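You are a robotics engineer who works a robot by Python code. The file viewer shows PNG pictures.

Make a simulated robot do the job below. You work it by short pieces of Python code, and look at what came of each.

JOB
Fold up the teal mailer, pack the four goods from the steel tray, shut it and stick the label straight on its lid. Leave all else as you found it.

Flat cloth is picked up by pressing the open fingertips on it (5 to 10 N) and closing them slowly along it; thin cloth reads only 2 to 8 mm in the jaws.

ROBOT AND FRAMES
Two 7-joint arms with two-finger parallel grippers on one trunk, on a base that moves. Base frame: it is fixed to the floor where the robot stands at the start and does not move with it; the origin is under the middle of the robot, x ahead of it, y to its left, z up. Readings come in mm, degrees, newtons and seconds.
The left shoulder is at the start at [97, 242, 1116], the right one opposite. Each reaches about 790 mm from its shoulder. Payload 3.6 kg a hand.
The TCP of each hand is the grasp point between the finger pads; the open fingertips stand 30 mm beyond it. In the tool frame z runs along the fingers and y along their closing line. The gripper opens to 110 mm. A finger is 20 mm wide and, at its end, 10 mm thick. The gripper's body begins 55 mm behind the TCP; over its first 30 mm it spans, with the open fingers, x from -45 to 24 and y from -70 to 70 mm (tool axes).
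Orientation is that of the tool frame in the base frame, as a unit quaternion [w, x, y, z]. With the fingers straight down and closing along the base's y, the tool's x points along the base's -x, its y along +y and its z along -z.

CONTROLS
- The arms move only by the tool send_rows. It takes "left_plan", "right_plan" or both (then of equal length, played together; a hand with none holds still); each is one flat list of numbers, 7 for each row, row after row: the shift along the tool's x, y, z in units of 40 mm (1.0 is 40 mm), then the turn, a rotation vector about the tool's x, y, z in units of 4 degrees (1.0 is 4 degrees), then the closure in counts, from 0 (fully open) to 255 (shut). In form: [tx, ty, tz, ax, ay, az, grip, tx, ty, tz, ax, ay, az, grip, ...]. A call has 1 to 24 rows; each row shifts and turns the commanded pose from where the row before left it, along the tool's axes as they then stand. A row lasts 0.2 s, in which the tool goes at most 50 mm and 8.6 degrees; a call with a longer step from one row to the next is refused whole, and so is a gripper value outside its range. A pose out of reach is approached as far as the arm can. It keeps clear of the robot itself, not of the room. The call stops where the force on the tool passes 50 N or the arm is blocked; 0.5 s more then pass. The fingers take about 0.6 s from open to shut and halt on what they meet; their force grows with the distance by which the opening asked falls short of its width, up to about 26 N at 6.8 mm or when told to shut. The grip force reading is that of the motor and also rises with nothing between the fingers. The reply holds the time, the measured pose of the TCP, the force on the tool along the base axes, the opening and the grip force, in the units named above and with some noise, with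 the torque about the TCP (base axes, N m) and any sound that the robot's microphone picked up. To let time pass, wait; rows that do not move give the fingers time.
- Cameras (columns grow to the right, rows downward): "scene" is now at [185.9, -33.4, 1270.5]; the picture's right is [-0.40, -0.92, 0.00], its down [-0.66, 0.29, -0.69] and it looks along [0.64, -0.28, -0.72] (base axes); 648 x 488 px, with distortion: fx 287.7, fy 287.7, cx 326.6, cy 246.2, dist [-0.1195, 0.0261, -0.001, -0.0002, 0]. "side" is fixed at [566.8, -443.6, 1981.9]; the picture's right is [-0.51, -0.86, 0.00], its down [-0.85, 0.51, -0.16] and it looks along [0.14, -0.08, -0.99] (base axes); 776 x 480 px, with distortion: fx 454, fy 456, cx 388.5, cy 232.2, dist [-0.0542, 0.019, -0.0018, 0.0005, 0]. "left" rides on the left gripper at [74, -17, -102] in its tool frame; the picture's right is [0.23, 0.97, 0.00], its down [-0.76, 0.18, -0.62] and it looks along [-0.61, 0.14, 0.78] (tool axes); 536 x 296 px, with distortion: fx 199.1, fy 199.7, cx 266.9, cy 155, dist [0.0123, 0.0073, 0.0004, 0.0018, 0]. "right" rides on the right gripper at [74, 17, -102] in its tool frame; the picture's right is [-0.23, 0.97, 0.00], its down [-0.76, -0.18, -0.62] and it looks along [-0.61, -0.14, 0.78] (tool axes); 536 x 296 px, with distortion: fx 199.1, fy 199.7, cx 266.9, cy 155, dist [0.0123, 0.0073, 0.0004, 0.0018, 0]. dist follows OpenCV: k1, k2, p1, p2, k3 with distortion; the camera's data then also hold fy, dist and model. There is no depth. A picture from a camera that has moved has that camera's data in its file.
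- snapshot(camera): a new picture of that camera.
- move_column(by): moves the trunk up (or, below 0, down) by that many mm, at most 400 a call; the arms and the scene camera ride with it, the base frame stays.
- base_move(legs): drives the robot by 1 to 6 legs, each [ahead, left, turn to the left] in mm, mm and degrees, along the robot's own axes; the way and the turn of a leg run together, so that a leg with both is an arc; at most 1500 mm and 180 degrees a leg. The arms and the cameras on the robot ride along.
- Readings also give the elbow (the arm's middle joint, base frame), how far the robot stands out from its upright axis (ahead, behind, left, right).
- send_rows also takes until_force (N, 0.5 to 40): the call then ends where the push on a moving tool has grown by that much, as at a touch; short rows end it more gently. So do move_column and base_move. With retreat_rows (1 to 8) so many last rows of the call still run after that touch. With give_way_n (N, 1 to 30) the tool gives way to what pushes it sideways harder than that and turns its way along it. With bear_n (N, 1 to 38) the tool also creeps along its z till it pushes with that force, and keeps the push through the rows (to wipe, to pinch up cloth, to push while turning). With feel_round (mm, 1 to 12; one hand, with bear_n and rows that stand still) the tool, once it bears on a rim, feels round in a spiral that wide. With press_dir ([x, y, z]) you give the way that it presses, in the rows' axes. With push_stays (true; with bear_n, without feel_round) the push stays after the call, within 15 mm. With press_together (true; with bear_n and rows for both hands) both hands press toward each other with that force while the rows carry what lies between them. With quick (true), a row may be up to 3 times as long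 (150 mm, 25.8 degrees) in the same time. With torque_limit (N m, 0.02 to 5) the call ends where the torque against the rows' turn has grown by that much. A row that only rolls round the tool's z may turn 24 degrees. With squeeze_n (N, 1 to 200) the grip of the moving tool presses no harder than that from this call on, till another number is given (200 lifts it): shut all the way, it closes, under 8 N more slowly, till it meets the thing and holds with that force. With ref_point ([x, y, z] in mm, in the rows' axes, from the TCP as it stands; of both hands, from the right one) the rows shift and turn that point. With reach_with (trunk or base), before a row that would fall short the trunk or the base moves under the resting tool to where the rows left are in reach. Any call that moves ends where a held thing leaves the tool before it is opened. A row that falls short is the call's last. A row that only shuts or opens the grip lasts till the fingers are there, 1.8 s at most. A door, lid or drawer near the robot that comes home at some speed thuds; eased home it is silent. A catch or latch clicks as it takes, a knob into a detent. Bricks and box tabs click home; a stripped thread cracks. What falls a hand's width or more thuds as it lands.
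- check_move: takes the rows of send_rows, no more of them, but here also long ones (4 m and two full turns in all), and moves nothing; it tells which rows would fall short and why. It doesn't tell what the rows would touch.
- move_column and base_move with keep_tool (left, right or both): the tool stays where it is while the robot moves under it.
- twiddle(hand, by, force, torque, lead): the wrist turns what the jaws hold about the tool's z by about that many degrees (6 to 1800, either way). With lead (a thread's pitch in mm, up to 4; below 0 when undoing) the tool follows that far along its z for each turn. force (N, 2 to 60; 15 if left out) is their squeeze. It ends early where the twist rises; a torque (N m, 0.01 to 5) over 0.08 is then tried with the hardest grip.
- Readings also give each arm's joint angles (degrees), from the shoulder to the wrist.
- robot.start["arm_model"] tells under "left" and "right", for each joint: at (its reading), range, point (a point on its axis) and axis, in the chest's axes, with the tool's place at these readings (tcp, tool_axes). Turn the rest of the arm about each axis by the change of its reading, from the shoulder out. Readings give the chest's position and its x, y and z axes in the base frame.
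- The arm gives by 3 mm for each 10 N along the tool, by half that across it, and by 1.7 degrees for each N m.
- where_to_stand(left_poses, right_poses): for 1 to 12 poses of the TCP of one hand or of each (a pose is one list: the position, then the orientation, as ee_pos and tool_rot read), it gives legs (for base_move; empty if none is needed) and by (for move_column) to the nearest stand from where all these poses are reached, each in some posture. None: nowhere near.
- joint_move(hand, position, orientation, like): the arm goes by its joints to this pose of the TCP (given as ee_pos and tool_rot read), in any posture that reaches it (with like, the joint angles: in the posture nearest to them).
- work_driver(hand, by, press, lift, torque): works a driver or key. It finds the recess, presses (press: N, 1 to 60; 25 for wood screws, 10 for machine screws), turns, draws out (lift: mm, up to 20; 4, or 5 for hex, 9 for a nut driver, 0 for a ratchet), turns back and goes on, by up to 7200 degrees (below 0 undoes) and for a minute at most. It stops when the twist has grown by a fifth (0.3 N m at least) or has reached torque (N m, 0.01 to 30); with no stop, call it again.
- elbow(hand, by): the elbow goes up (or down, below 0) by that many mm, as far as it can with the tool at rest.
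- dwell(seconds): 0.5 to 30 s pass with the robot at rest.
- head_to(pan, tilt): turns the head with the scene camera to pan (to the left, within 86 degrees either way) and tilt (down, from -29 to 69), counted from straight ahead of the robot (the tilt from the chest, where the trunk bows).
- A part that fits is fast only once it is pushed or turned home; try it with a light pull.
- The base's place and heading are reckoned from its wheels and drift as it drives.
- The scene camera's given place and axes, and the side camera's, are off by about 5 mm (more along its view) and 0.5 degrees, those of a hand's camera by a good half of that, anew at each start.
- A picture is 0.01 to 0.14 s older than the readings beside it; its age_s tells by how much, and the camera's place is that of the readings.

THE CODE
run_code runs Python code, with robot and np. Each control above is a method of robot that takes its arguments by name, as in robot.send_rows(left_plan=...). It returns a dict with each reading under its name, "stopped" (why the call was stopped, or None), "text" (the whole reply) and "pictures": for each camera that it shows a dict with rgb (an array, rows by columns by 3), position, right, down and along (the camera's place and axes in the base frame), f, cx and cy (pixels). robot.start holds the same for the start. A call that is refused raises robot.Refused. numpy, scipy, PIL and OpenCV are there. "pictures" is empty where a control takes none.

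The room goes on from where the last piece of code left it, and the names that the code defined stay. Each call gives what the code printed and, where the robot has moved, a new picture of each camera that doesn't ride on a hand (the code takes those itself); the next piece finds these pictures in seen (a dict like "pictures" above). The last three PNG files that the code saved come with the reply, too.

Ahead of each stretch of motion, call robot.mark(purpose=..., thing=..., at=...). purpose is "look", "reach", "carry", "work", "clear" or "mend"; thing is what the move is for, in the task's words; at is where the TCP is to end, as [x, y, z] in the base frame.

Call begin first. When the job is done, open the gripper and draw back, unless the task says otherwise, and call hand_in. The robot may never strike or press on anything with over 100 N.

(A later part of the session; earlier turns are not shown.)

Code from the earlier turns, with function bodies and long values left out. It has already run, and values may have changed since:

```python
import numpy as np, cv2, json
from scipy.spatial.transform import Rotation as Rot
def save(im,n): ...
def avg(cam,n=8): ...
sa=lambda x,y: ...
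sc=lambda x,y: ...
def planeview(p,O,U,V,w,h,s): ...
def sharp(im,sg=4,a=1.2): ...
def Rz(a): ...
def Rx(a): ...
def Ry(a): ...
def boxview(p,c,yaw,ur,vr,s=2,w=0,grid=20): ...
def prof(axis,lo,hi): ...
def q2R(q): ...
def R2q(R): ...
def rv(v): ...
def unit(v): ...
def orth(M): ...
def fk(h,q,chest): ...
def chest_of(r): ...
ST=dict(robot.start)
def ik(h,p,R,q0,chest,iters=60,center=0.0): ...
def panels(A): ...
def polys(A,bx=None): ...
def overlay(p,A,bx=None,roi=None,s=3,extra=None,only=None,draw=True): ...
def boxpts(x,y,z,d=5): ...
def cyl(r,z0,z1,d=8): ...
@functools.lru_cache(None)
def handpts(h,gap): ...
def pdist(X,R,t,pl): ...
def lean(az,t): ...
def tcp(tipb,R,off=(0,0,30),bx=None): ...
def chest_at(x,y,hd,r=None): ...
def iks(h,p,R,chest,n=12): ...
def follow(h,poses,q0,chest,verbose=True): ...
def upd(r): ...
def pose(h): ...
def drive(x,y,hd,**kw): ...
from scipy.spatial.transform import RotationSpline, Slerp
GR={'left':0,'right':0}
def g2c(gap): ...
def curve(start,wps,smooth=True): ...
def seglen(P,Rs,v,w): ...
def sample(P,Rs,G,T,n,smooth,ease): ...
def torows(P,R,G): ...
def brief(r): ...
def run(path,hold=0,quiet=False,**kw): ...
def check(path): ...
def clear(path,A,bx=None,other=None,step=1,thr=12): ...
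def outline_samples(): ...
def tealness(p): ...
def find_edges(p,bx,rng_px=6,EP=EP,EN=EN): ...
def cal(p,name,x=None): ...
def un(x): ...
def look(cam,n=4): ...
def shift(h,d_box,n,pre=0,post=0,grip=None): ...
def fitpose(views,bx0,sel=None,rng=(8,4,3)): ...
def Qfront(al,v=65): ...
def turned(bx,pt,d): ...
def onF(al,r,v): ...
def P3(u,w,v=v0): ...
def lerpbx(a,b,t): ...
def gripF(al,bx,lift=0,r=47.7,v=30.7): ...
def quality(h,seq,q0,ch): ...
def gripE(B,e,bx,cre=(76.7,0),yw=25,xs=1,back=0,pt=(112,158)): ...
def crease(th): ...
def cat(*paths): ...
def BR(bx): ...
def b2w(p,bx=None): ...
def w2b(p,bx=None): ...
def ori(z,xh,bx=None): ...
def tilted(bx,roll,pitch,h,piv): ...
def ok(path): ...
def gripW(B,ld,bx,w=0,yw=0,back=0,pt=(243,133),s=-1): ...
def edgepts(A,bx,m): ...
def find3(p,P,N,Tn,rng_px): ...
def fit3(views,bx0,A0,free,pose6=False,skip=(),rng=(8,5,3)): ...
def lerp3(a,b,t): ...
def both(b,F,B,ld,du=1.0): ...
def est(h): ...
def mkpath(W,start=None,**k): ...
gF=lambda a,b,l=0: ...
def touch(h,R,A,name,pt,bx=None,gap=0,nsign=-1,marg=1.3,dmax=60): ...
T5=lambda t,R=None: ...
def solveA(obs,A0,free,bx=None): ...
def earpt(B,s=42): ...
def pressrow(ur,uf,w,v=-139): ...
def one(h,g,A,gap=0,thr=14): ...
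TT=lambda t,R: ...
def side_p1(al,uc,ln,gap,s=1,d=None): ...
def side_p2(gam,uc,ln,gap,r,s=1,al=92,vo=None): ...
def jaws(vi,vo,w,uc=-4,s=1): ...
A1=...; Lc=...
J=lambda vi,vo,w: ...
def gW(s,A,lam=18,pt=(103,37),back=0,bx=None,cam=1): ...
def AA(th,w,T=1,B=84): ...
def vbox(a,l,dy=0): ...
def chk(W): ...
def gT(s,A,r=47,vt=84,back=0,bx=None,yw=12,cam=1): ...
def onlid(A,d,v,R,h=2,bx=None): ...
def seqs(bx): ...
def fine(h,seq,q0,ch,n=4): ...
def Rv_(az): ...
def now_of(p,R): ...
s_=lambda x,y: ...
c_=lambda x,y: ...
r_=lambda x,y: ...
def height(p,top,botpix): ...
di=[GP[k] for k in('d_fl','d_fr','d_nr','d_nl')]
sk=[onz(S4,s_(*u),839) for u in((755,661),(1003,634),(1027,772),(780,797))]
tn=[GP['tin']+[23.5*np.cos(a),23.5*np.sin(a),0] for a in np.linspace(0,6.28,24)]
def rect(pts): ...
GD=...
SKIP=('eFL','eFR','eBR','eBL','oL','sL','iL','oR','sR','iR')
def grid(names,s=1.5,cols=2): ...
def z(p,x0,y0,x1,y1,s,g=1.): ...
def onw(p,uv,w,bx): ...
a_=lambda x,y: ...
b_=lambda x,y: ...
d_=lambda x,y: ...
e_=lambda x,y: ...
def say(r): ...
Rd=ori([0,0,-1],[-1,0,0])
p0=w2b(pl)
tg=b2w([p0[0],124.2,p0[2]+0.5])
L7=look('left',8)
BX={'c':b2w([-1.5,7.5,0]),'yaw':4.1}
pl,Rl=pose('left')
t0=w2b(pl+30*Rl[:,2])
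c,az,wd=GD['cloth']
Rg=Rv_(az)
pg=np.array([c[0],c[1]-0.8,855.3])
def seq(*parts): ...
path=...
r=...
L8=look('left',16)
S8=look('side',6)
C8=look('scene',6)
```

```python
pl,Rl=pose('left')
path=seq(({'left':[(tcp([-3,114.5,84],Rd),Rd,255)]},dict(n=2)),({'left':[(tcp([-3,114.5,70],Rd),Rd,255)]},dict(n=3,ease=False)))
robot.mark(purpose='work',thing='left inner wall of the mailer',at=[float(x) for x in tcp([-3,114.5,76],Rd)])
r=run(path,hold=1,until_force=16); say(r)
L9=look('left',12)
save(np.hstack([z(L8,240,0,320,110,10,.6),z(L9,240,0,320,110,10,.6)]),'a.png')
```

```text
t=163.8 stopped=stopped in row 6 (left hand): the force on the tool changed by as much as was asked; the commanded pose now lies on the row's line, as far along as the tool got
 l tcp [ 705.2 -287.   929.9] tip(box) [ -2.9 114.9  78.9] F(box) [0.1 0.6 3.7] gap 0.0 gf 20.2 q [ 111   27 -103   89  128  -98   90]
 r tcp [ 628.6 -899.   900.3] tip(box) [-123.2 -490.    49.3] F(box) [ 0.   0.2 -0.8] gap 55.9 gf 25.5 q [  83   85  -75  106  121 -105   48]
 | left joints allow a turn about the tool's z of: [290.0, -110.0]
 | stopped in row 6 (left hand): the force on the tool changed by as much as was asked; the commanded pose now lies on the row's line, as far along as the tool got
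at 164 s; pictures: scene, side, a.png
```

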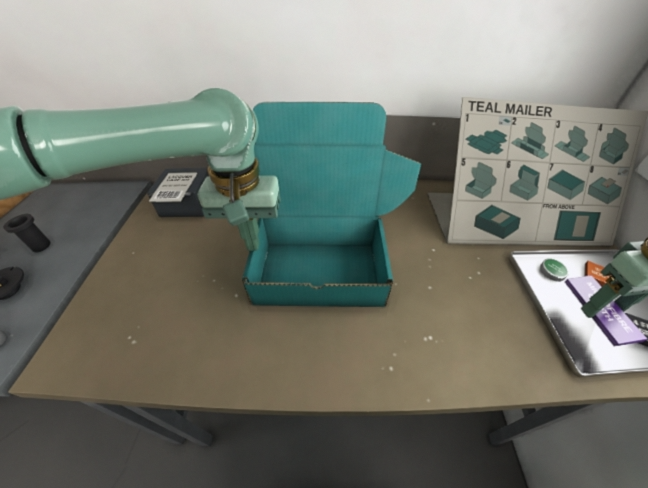

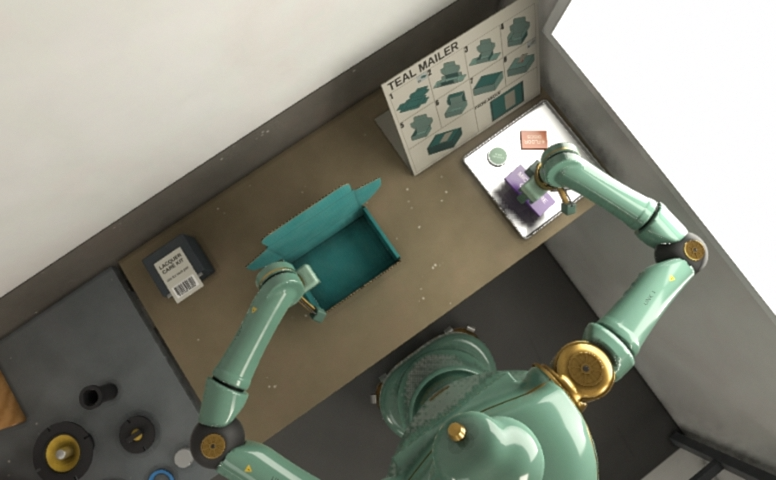

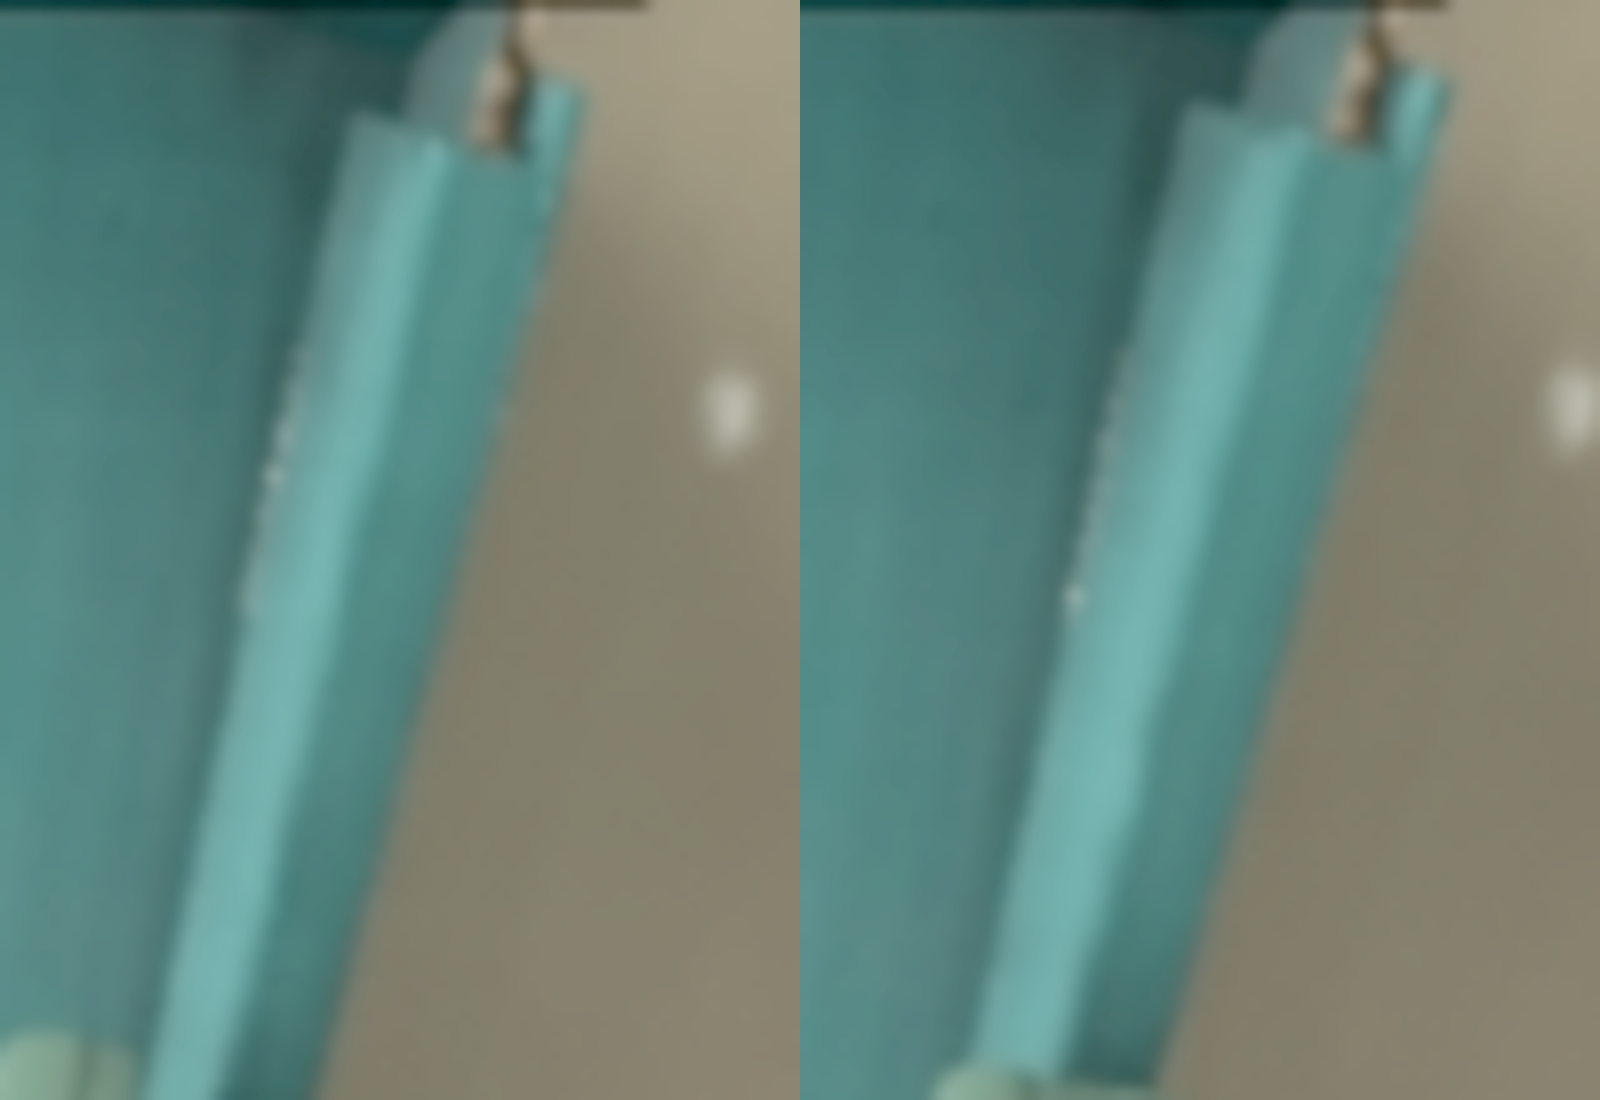

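```python
path=seq(({'left':[(tcp([-3,112,81],Rd),Rd,255),(tcp([-3,107.5,79.5],Rd),Rd,255)]},dict(n=2,ease=False)))
robot.mark(purpose='work',thing='left inner wall of the mailer',at=[float(x) for x in tcp([-3,107.5,76],Rd)])
r=run(path,quiet=True); say(r)
r=upd(robot.send_rows(left_plan=[0,0,0,0,0,0,255]*5,bear_n=22,push_stays=True)); brief(r); say(r)
L10=look('left',12)
save(np.hstack([z(L9,240,0,320,110,10,.6),z(L10,245,0,325,110,10,.6)]),'a.png')
```

```text
t=165.6 stopped=None
 l tcp [ 705.4 -294.6  927.1] tip(box) [ -3.3 107.4  76.1] F(box) [ 1.3  1.7 21.8] gap 0.0 gf 19.8 q [ 110   26 -102   88  128  -98   90]
 r tcp [ 627.5 -897.7  901. ] tip(box) [-124.2 -488.6   50. ] F(box) [-0.6 -0.5 -0.2] gap 55.9 gf 25.8 q [  83   85  -75  106  120 -105   48]
 | left_mean force: [0.66, 0.6, 13.75]
 | right_mean force: [0.19, 0.35, -0.22]
 | left joints allow a turn about the tool's z of: [290.0, -110.0]
at 166 s; pictures: scene, side, a.png
```

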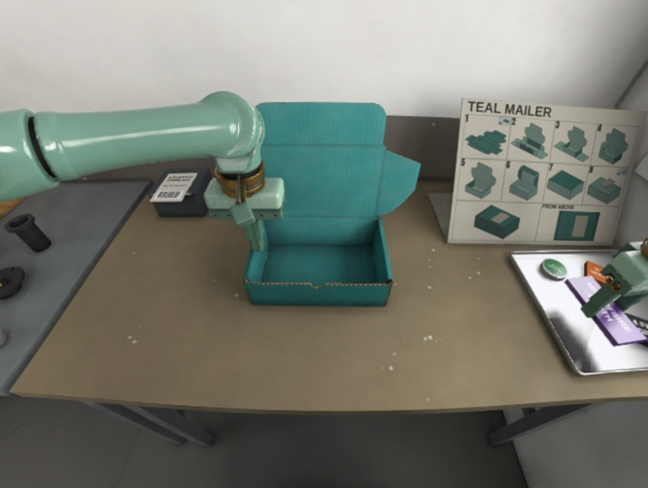

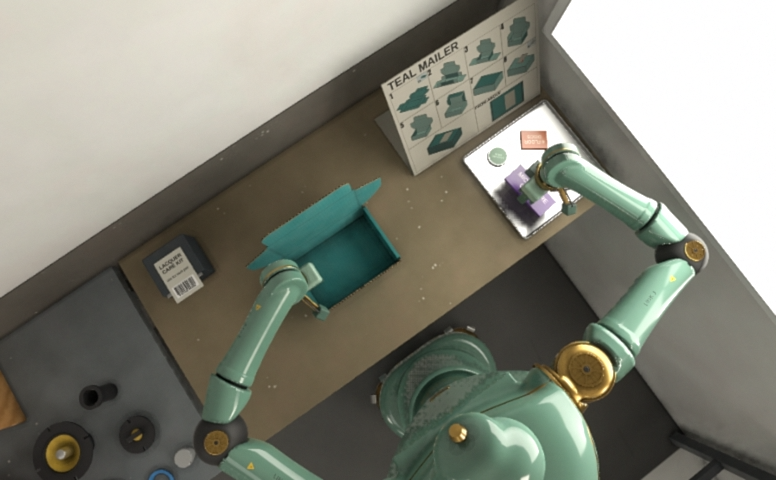

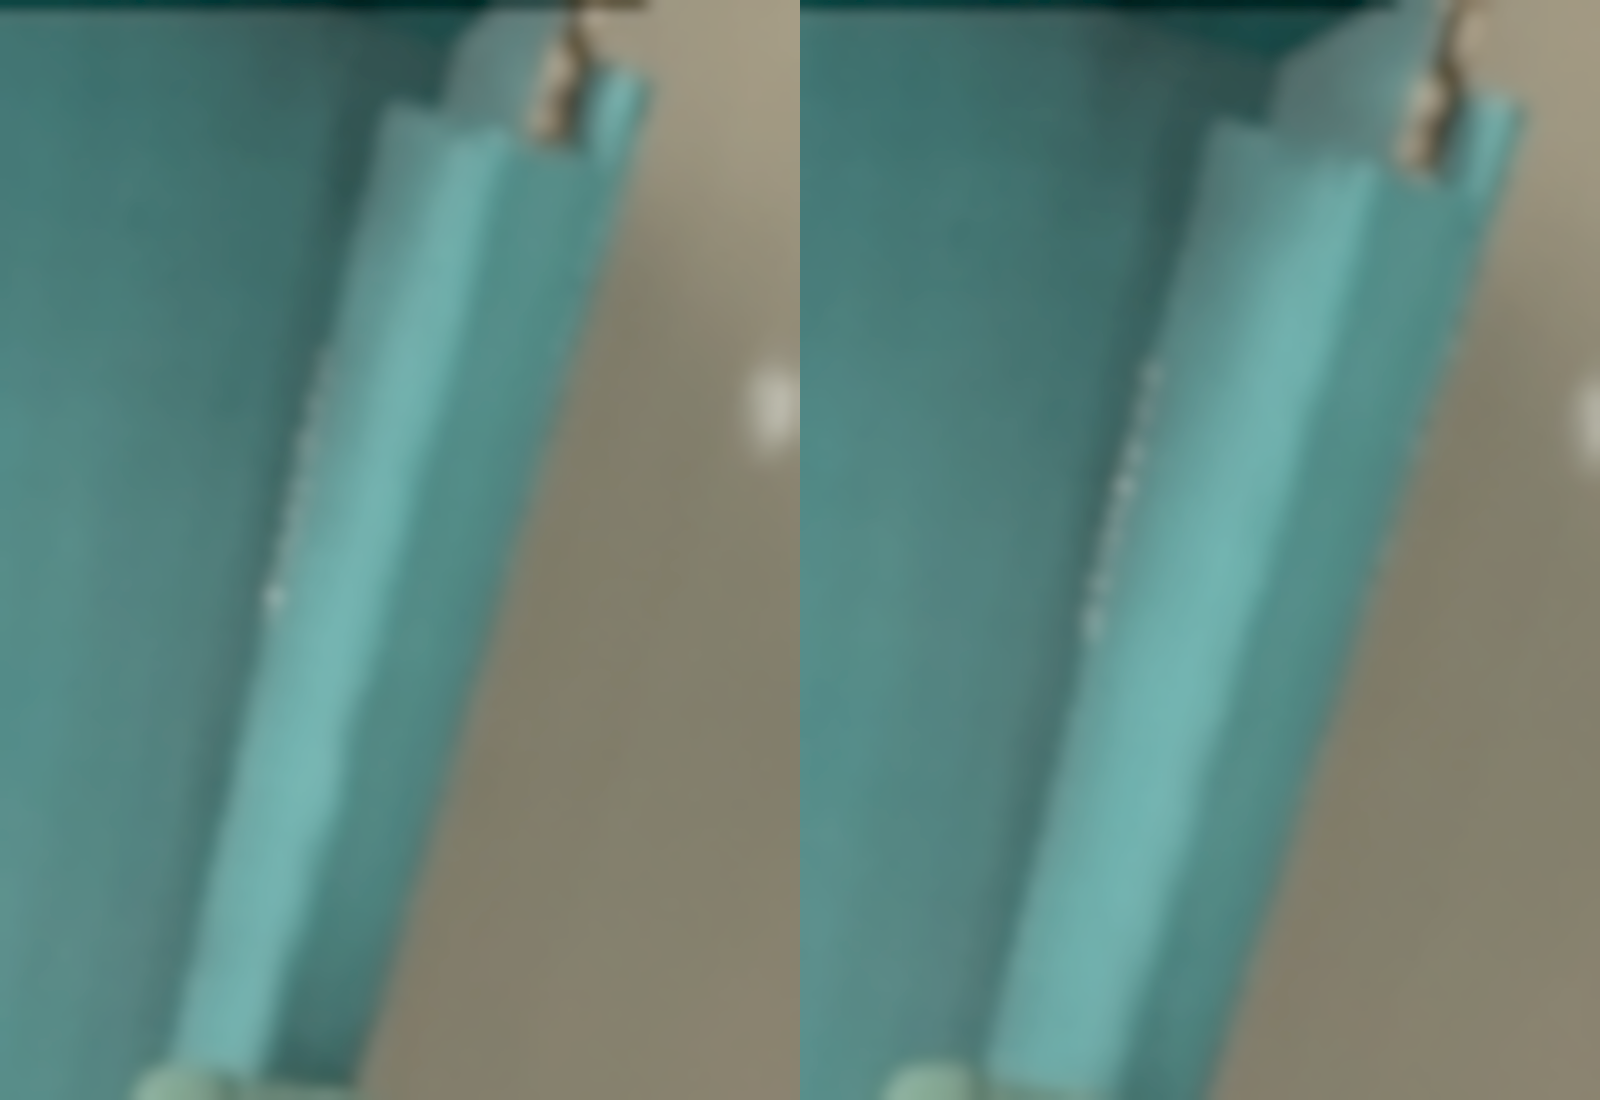

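```python
KW=dict(lam=13,pt=(102,42))
gl=gW(1,A1,back=62,**KW)
Rm=ori(lean(90,6),[-0.7,0.7,0])
pl,Rl=pose('left'); stL=(pl-Rl[:,2]*(-6.5),Rl,255)   # commanded pose lies deeper by the arm's give
stL=est('left'); print(w2b(stL[0]+30*stL[1][:,2]))
WL=[(tcp([-3,109,100],Rd),Rd,255),(tcp([5,160,215],Rm),Rm,g2c(10)),(gl[0],gl[1],g2c(24))]
pr,Rr=pose('right'); Rm2=Rv_(187)
WR=[(np.array([640,-800,950.]),Rm2),(tcp([-22,-140,105],Rd),Rd),(tcp([-4,52,98],Rd),Rd),(tcp([3,62,50],Rd),Rd),(tcp([3,62,14],Rd),Rd)]
path=mkpath({'left':WL,'right':WR},v=42,w=7)
clear(path,A1,thr=16)
if ok(path):
    robot.mark(purpose='carry',thing='microfibre cloth',at=[float(x) for x in tcp([3,62,5],Rd)])
    r=run(path); say(r)
    R9=look('right',8); L11=look('left',6)
    save(overlay(R9,A1,BX,roi=(0,0,536,230),s=3),'a.png'); save(overlay(L11,A1,BX,roi=(0,0,536,230),s=3),'b.png')
```

```text
[ -3.5 107.1  69.6]
near: {('l', 'fing', 'eFL'): (3.6, 0), ('l', 'fing', 'eBL'): (6.6, 0), ('l', 'fing', 'oL'): (3.8, 0), ('l', 'fing', 'sL'): (0.4, 0), ('l', 'fing', 'iL'): (1.1, 0), 'hands': (43.3, 16), ('r', 'fing', 'sL'): (13.5, 18), ('r', 'fing', 'iL'): (13.5, 18), ('r', 'fing', 'base'): (14.0, 19), ('r', 'fing', 'table'): (15.0, 19)}
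rows 19 check: every row is in reach
t=170.0 stopped=None
 l tcp [ 797.5 -222.4 1082.1] tip(box) [ 92.2 166.  231.9] F(box) [ 0.3 -0.3 -0.2] gap 24.1 gf 0.1 q [ 111   18  -73   41  145 -135  -10]
 r tcp [ 717.1 -337.1  863.3] tip(box) [ 5.2 64.1 12.3] F(box) [-0.5  0.2 -0.8] gap 55.9 gf 25.0 q [  92  -10  -86   51  113 -107   94]
 | left joints allow a turn about the tool's z of: [180.0, -190.0]
 | right joints allow a turn about the tool's z of: [80.0, -270.0]
roi (0, 0, 536, 230) s 3
roi (0, 0, 536, 230) s 3
at 170 s; pictures: scene, side, a.png, b.png
```

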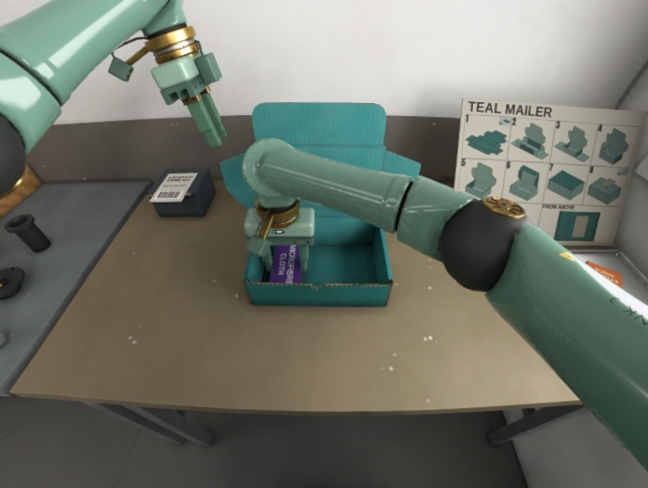

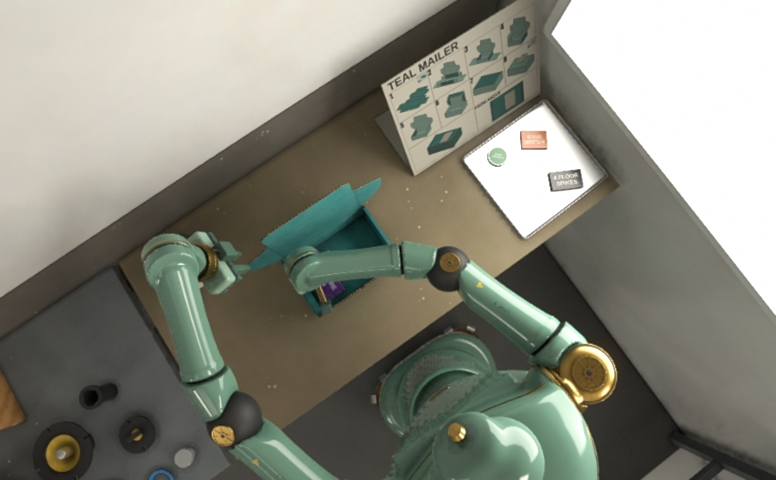

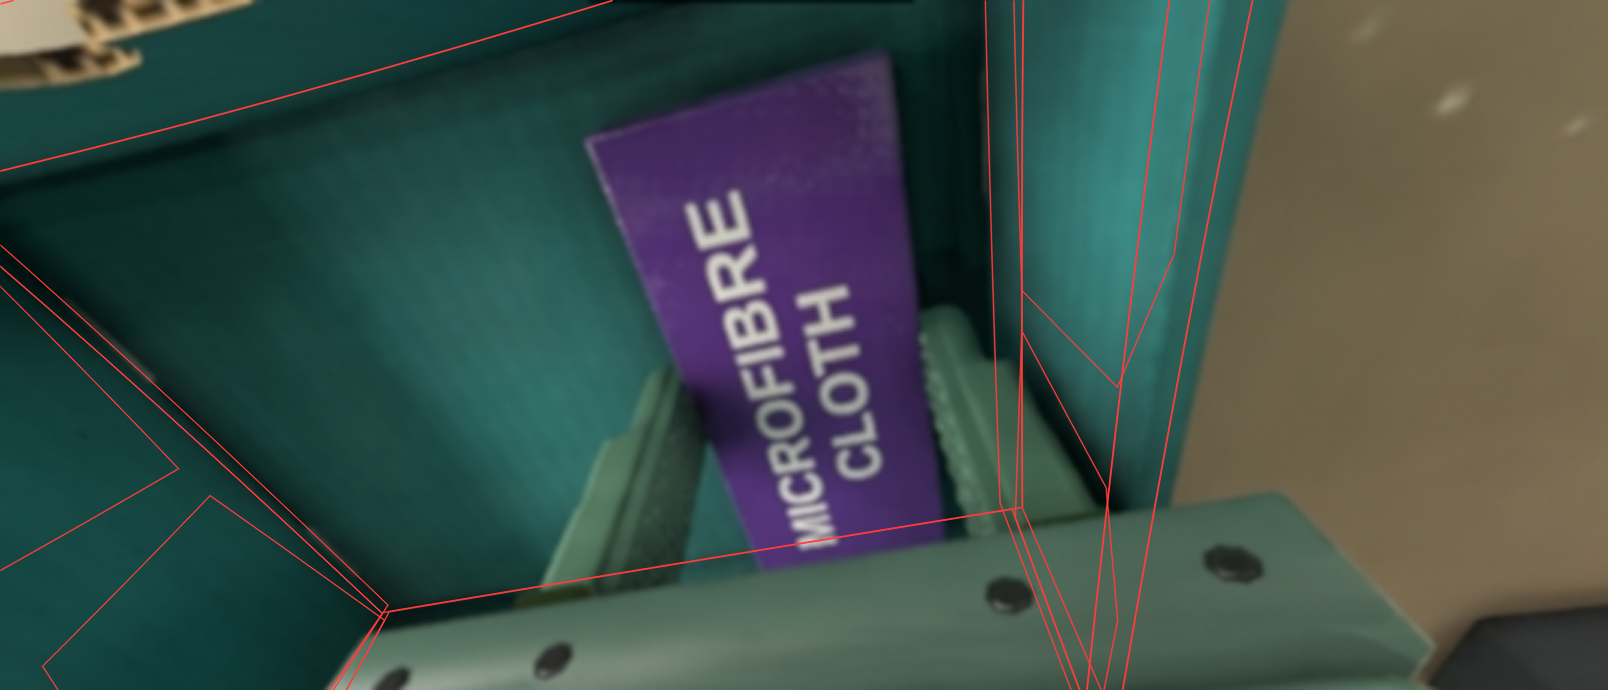

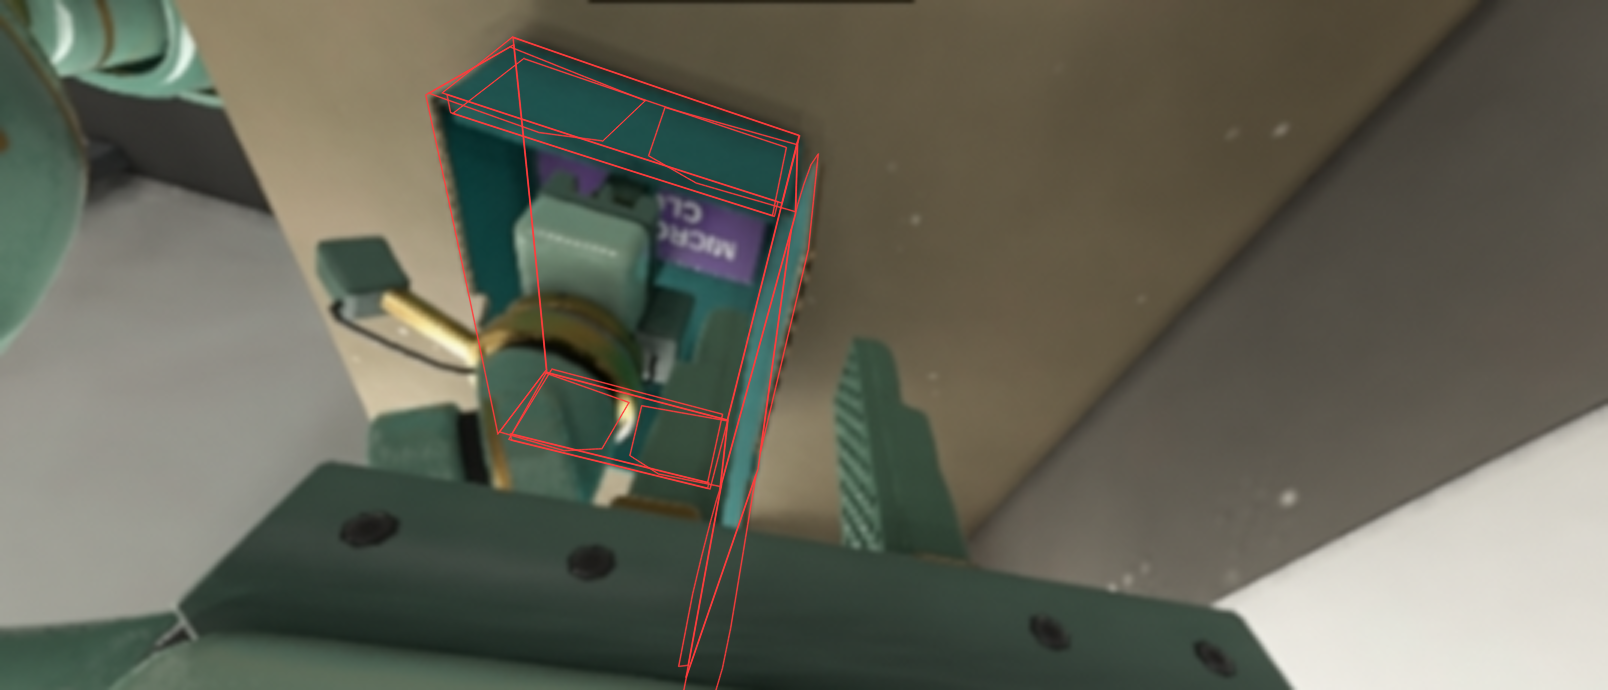

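```python
def place_and_next(u,v,w,gap_open,nxt,Rp=None):
    Rp=Rd if Rp is None else Rp
    pp=tcp([u,v,w],Rp)
    a=seq(({'right':[(pp,Rp)]},dict(n=1)),({'right':[(pp,Rp,g2c(gap_open))]},dict(n=1)),({'right':[(pp,Rp)]},dict(n=2)))
    return a,pp
def to_good(k,start,u,v,margin=18):
    c,az,wd=GD[k]; Rg=Rv_(az); g=g2c(min(110,wd+margin)); mid=Rv_((az+184)/2)
    W=[(tcp([u,v,45],start[1]),start[1]),(tcp([u-10,v-12,98],start[1]),start[1]),(np.array([(700+c[0])/2,-700,955.]),mid,g),(np.array([c[0],c[1]+8,900.]),Rg),(np.array([*c,870.]),Rg),(np.array([*c,856.]),Rg)]
    return mkpath({'right':W},v=44,w=7,start={'right':start})
a,pp=place_and_next(3,60,5.2,64,None)
robot.mark(purpose='carry',thing='microfibre cloth',at=[float(x) for x in pp])
r=run(a); say(r)
if not r['stopped'] and ST['right_finger_gap']>61:
    b=to_good('spikes',est('right'),3,60); clear(b,A1,thr=10)
    if ok(b):
        robot.mark(purpose='reach',thing='floor spikes',at=[float(x) for x in b['right'][0][-1]])
        r=run(b); say(r); print(ST['right_elbow'],ST['stands out'])
        Ra=look('right',4); save(overlay(Ra,A1,roi=(110,20,430,230),s=4,extra=[sk],draw=False),'a.png')
```

```text
t=171.1 stopped=None
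 l tcp [ 797.6 -222.3 1082. ] tip(box) [ 92.3 166.  231.8] F(box) [ 1.3  0.5 -0.4] gap 24.1 gf 0.0 q [ 111   18  -73   41  145 -135  -10]
 r tcp [ 714.  -342.1  857.7] tip(box) [ 1.7 59.4  6.7] F(box) [ 0.7  0.8 -0.7] gap 64.3 gf 0.0 q [  91   -8  -86   53  112 -106   96]
 | left_mean force: [-0.36, 0.12, -0.02]
 | right_mean force: [-0.26, 0.17, 0.26]
 | right joints allow a turn about the tool's z of: [80.0, -270.0]
near: {('r', 'fing', 'base'): (6.7, 0), ('r', 'fing', 'sL'): (7.5, 1), ('r', 'fing', 'iL'): (7.5, 1), ('r', 'fing', 'table'): (6.0, 24), ('r', 'body', 'sL'): (9.3, 0), ('r', 'body', 'iL'): (9.3, 0), 'hands': (56.2, 2)}
rows 24 check: every row is in reach
t=176.5 stopped=None
 l tcp [ 797.4 -222.6 1082.2] tip(box) [ 92.1 165.7 232. ] F(box) [ 0.3  0.4 -0.2] gap 24.1 gf 0.0 q [ 111   18  -73   41  145 -135  -10]
 r tcp [  603.3 -1014.2   855.7] tip(box) [-156.7 -603.1    4.7] F(box) [ 0.8 -0.3 -0.5] gap 102.0 gf 0.1 q [ 82  91 -84  90 117 -91  54]
 | right joints allow a turn about the tool's z of: [110.0, -220.0]
[323.1, -1000.7, 1113.7] [712.0, 307.0, 380.0, 653.0]
roi (110, 20, 430, 230) s 4
at 176 s; pictures: scene, side, a.png
```

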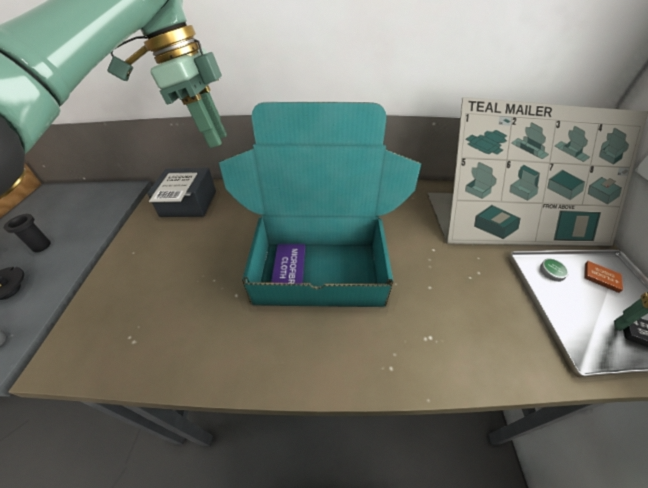

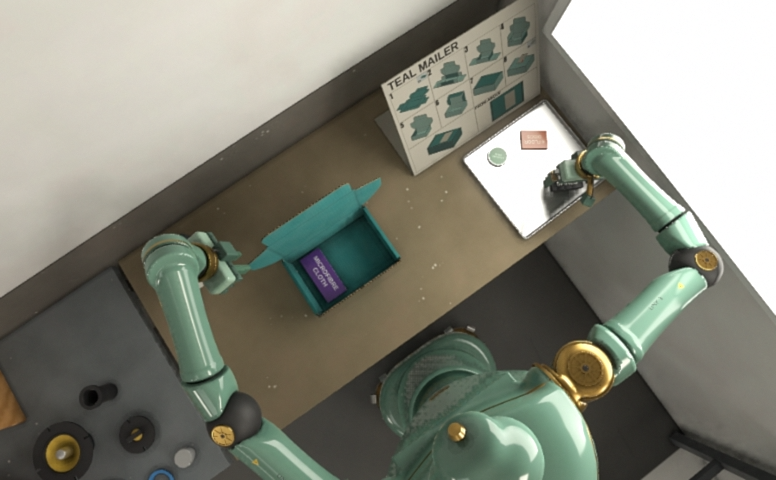

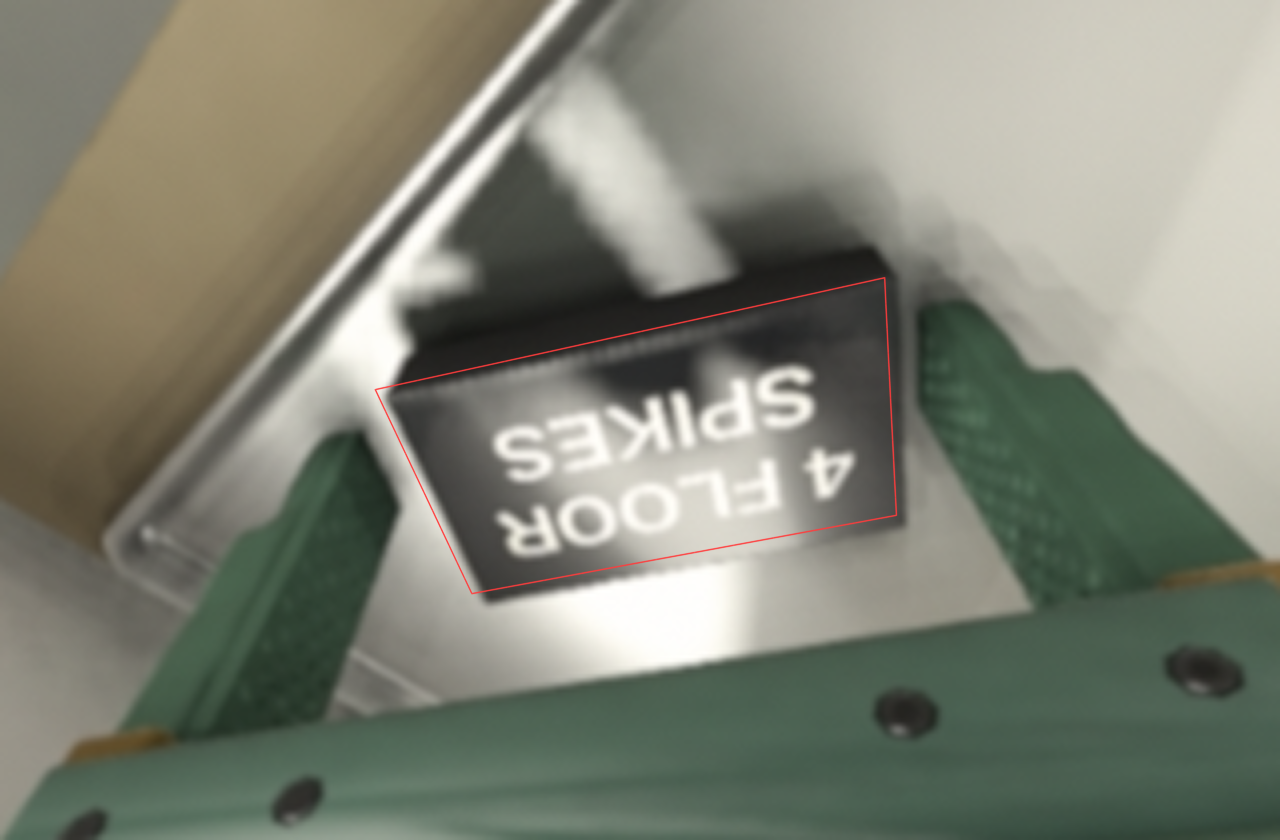

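```python
def grip_and_carry(k,pg,u,v,w,Rp=None):
    Rp=Rd if Rp is None else Rp
    c,az,wd=GD[k]; Rg=Rv_(az); pg=np.array(pg,float)
    a=seq(({'right':[(pg,Rg,g2c(wd-6))]},dict(n=1)),({'right':[(pg,Rg)]},dict(n=2)))
    robot.mark(purpose='reach',thing=NAME[k],at=[float(x) for x in pg]); r=run(a,quiet=True); say(r)
    print('gap',ST['right_finger_gap'],ST['right_finger_force'],ST['right_ee_pos'])
    if r['stopped'] or ST['right_finger_force']<6: return brief(r)
    mid=Slerp([0,1],Rot.from_matrix([Rg,Rp]))(0.6).as_matrix(); p0=pose('right')[0]
    W=[(p0+[0,0,14],Rg),(p0+[-4,12,50],Rg),(np.array([(690+c[0])/2-15,-700,958.]),mid),(tcp([min(u,0)-6,v-22,100],Rp),Rp),(tcp([u,v,55],Rp),Rp),(tcp([u,v,w+8],Rp),Rp)]
    b=mkpath({'right':W},v=44,w=7); clear(b,A1,thr=12)
    if ok(b):
        robot.mark(purpose='carry',thing=NAME[k],at=[float(x) for x in tcp([u,v,w],Rp)]); r=run(b); say(r)
    return r
NAME={'cloth':'microfibre cloth','spikes':'floor spikes','discs':'floor discs','tin':'wax tin'}
r=grip_and_carry('spikes',[605.5,-1010.5,855.7],18,-42,5)
Ra=look('right',4); save(overlay(Ra,A1,BX,roi=(0,0,536,230),s=3),'a.png')
```

```text
gap 84.4 25.6 [605.5, -1008.3, 855.0]
near: {('r', 'fing', 'table'): (5.0, 0), ('r', 'body', 'lid'): (11.0, 20)}
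rows 20 check: every row is in reach
t=182.7 stopped=None
 l tcp [ 797.7 -222.5 1081.9] tip(box) [ 92.4 165.8 231.7] F(box) [0.1 0.4 0.4] gap 24.1 gf 0.0 q [ 112   18  -73   41  145 -135  -10]
 r tcp [ 738.1 -443.2  864. ] tip(box) [ 18.6 -43.3  13. ] F(box) [ 0.4  0.5 -1.7] gap 84.4 gf 25.5 q [  90    9  -82   70  112 -111   96]
 | right joints allow a turn about the tool's z of: [80.0, -270.0]
roi (0, 0, 536, 230) s 3
at 183 s; pictures: scene, side, a.png
```

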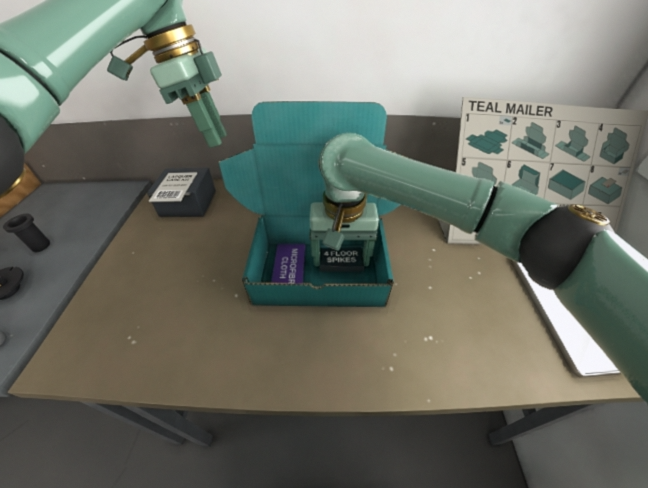

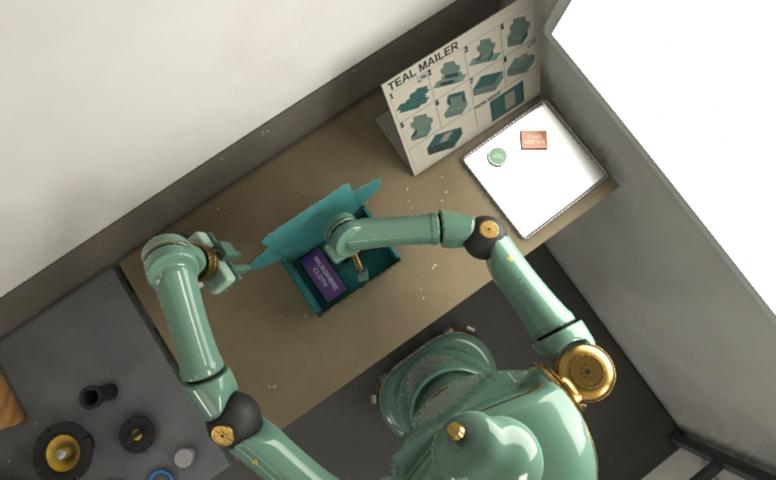

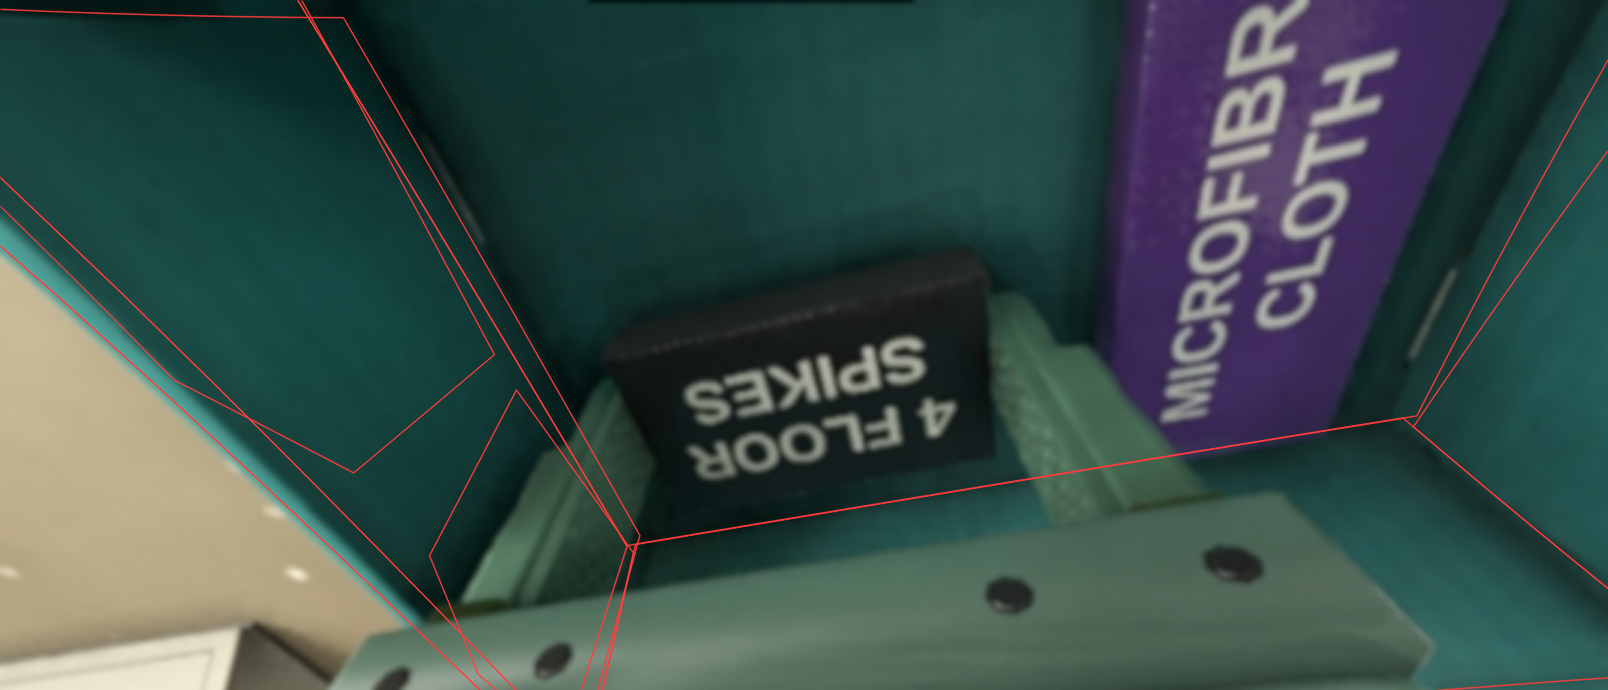

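```python
Ra=look('right',16)
save(np.hstack([z(Ra,120,20,190,110,10,.5),z(Ra,450,60,520,150,10,.5)]),'b.png')
a,pp=place_and_next(18,-42.5,4.8,92,None)
robot.mark(purpose='carry',thing='floor spikes',at=[float(x) for x in pp])
r=run(a); say(r)
def to_good(k,start,u,v,margin=18):
    c,az,wd=GD[k]; Rg=Rv_(az); g=g2c(min(110,wd+margin)); mid=Slerp([0,1],Rot.from_matrix([start[1],Rg]))(0.5).as_matrix()
    W=[(tcp([u-2,v,45],start[1]),start[1]),(tcp([min(u,0)-8,v-10,98],start[1]),start[1]),(np.array([(690+c[0])/2-15,-700,955.]),mid,g),(np.array([c[0]-4,c[1]+8,900.]),Rg),(np.array([*c,870.]),Rg),(np.array([*c,856.]),Rg)]
    return mkpath({'right':W},v=44,w=7,start={'right':start})
if not r['stopped'] and ST['right_finger_gap']>89:
    b=to_good('discs',est('right'),18,-42.5,20); clear(b,A1,thr=10)
    if ok(b):
        robot.mark(purpose='reach',thing='floor discs',at=[float(x) for x in b['right'][0][-1]])
        r=run(b); say(r); print(ST['right_elbow'],ST['stands out'])
        Ra=look('right',4); save(overlay(Ra,A1,roi=(110,20,430,230),s=4,extra=[di,tn],draw=False),'a.png')
```

```text
t=183.8 stopped=None
 l tcp [ 797.6 -222.4 1082. ] tip(box) [ 92.3 165.9 231.8] F(box) [-0.2  0.6 -0.1] gap 24.1 gf 0.1 q [ 112   18  -73   41  145 -135  -10]
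 r tcp [ 736.1 -440.7  855.3] tip(box) [ 16.9 -40.5   4.3] F(box) [ 0.2 -0.2 -0.7] gap 91.1 gf 0.0 q [  89    9  -82   70  111 -110   95]
 | left_mean force: [0.18, -0.04, -0.26]
 | right_mean force: [-0.31, -0.14, -0.06]
 | right joints allow a turn about the tool's z of: [80.0, -270.0]
near: {('r', 'fing', 'base'): (4.0, 0), ('r', 'fing', 'table'): (5.0, 0)}
rows 21 check: every row is in reach
t=188.5 stopped=None
 l tcp [ 797.5 -222.6 1082.2] tip(box) [ 92.2 165.7 232. ] F(box) [0.4 0.5 0.7] gap 24.1 gf 0.0 q [ 111   18  -73   41  145 -135  -10]
 r tcp [  737.6 -1001.7   857.9] tip(box) [ -21.9 -600.3    6.9] F(box) [-0.5  0.1  0.2] gap 89.4 gf 0.0 q [  83   63  -72   54  115 -104   57]
 | right joints allow a turn about the tool's z of: [120.0, -230.0]
[456.7, -942.0, 1076.7] [712.0, 307.0, 380.0, 647.0]
roi (110, 20, 430, 230) s 4
at 189 s; pictures: scene, side, b.png, a.png
```

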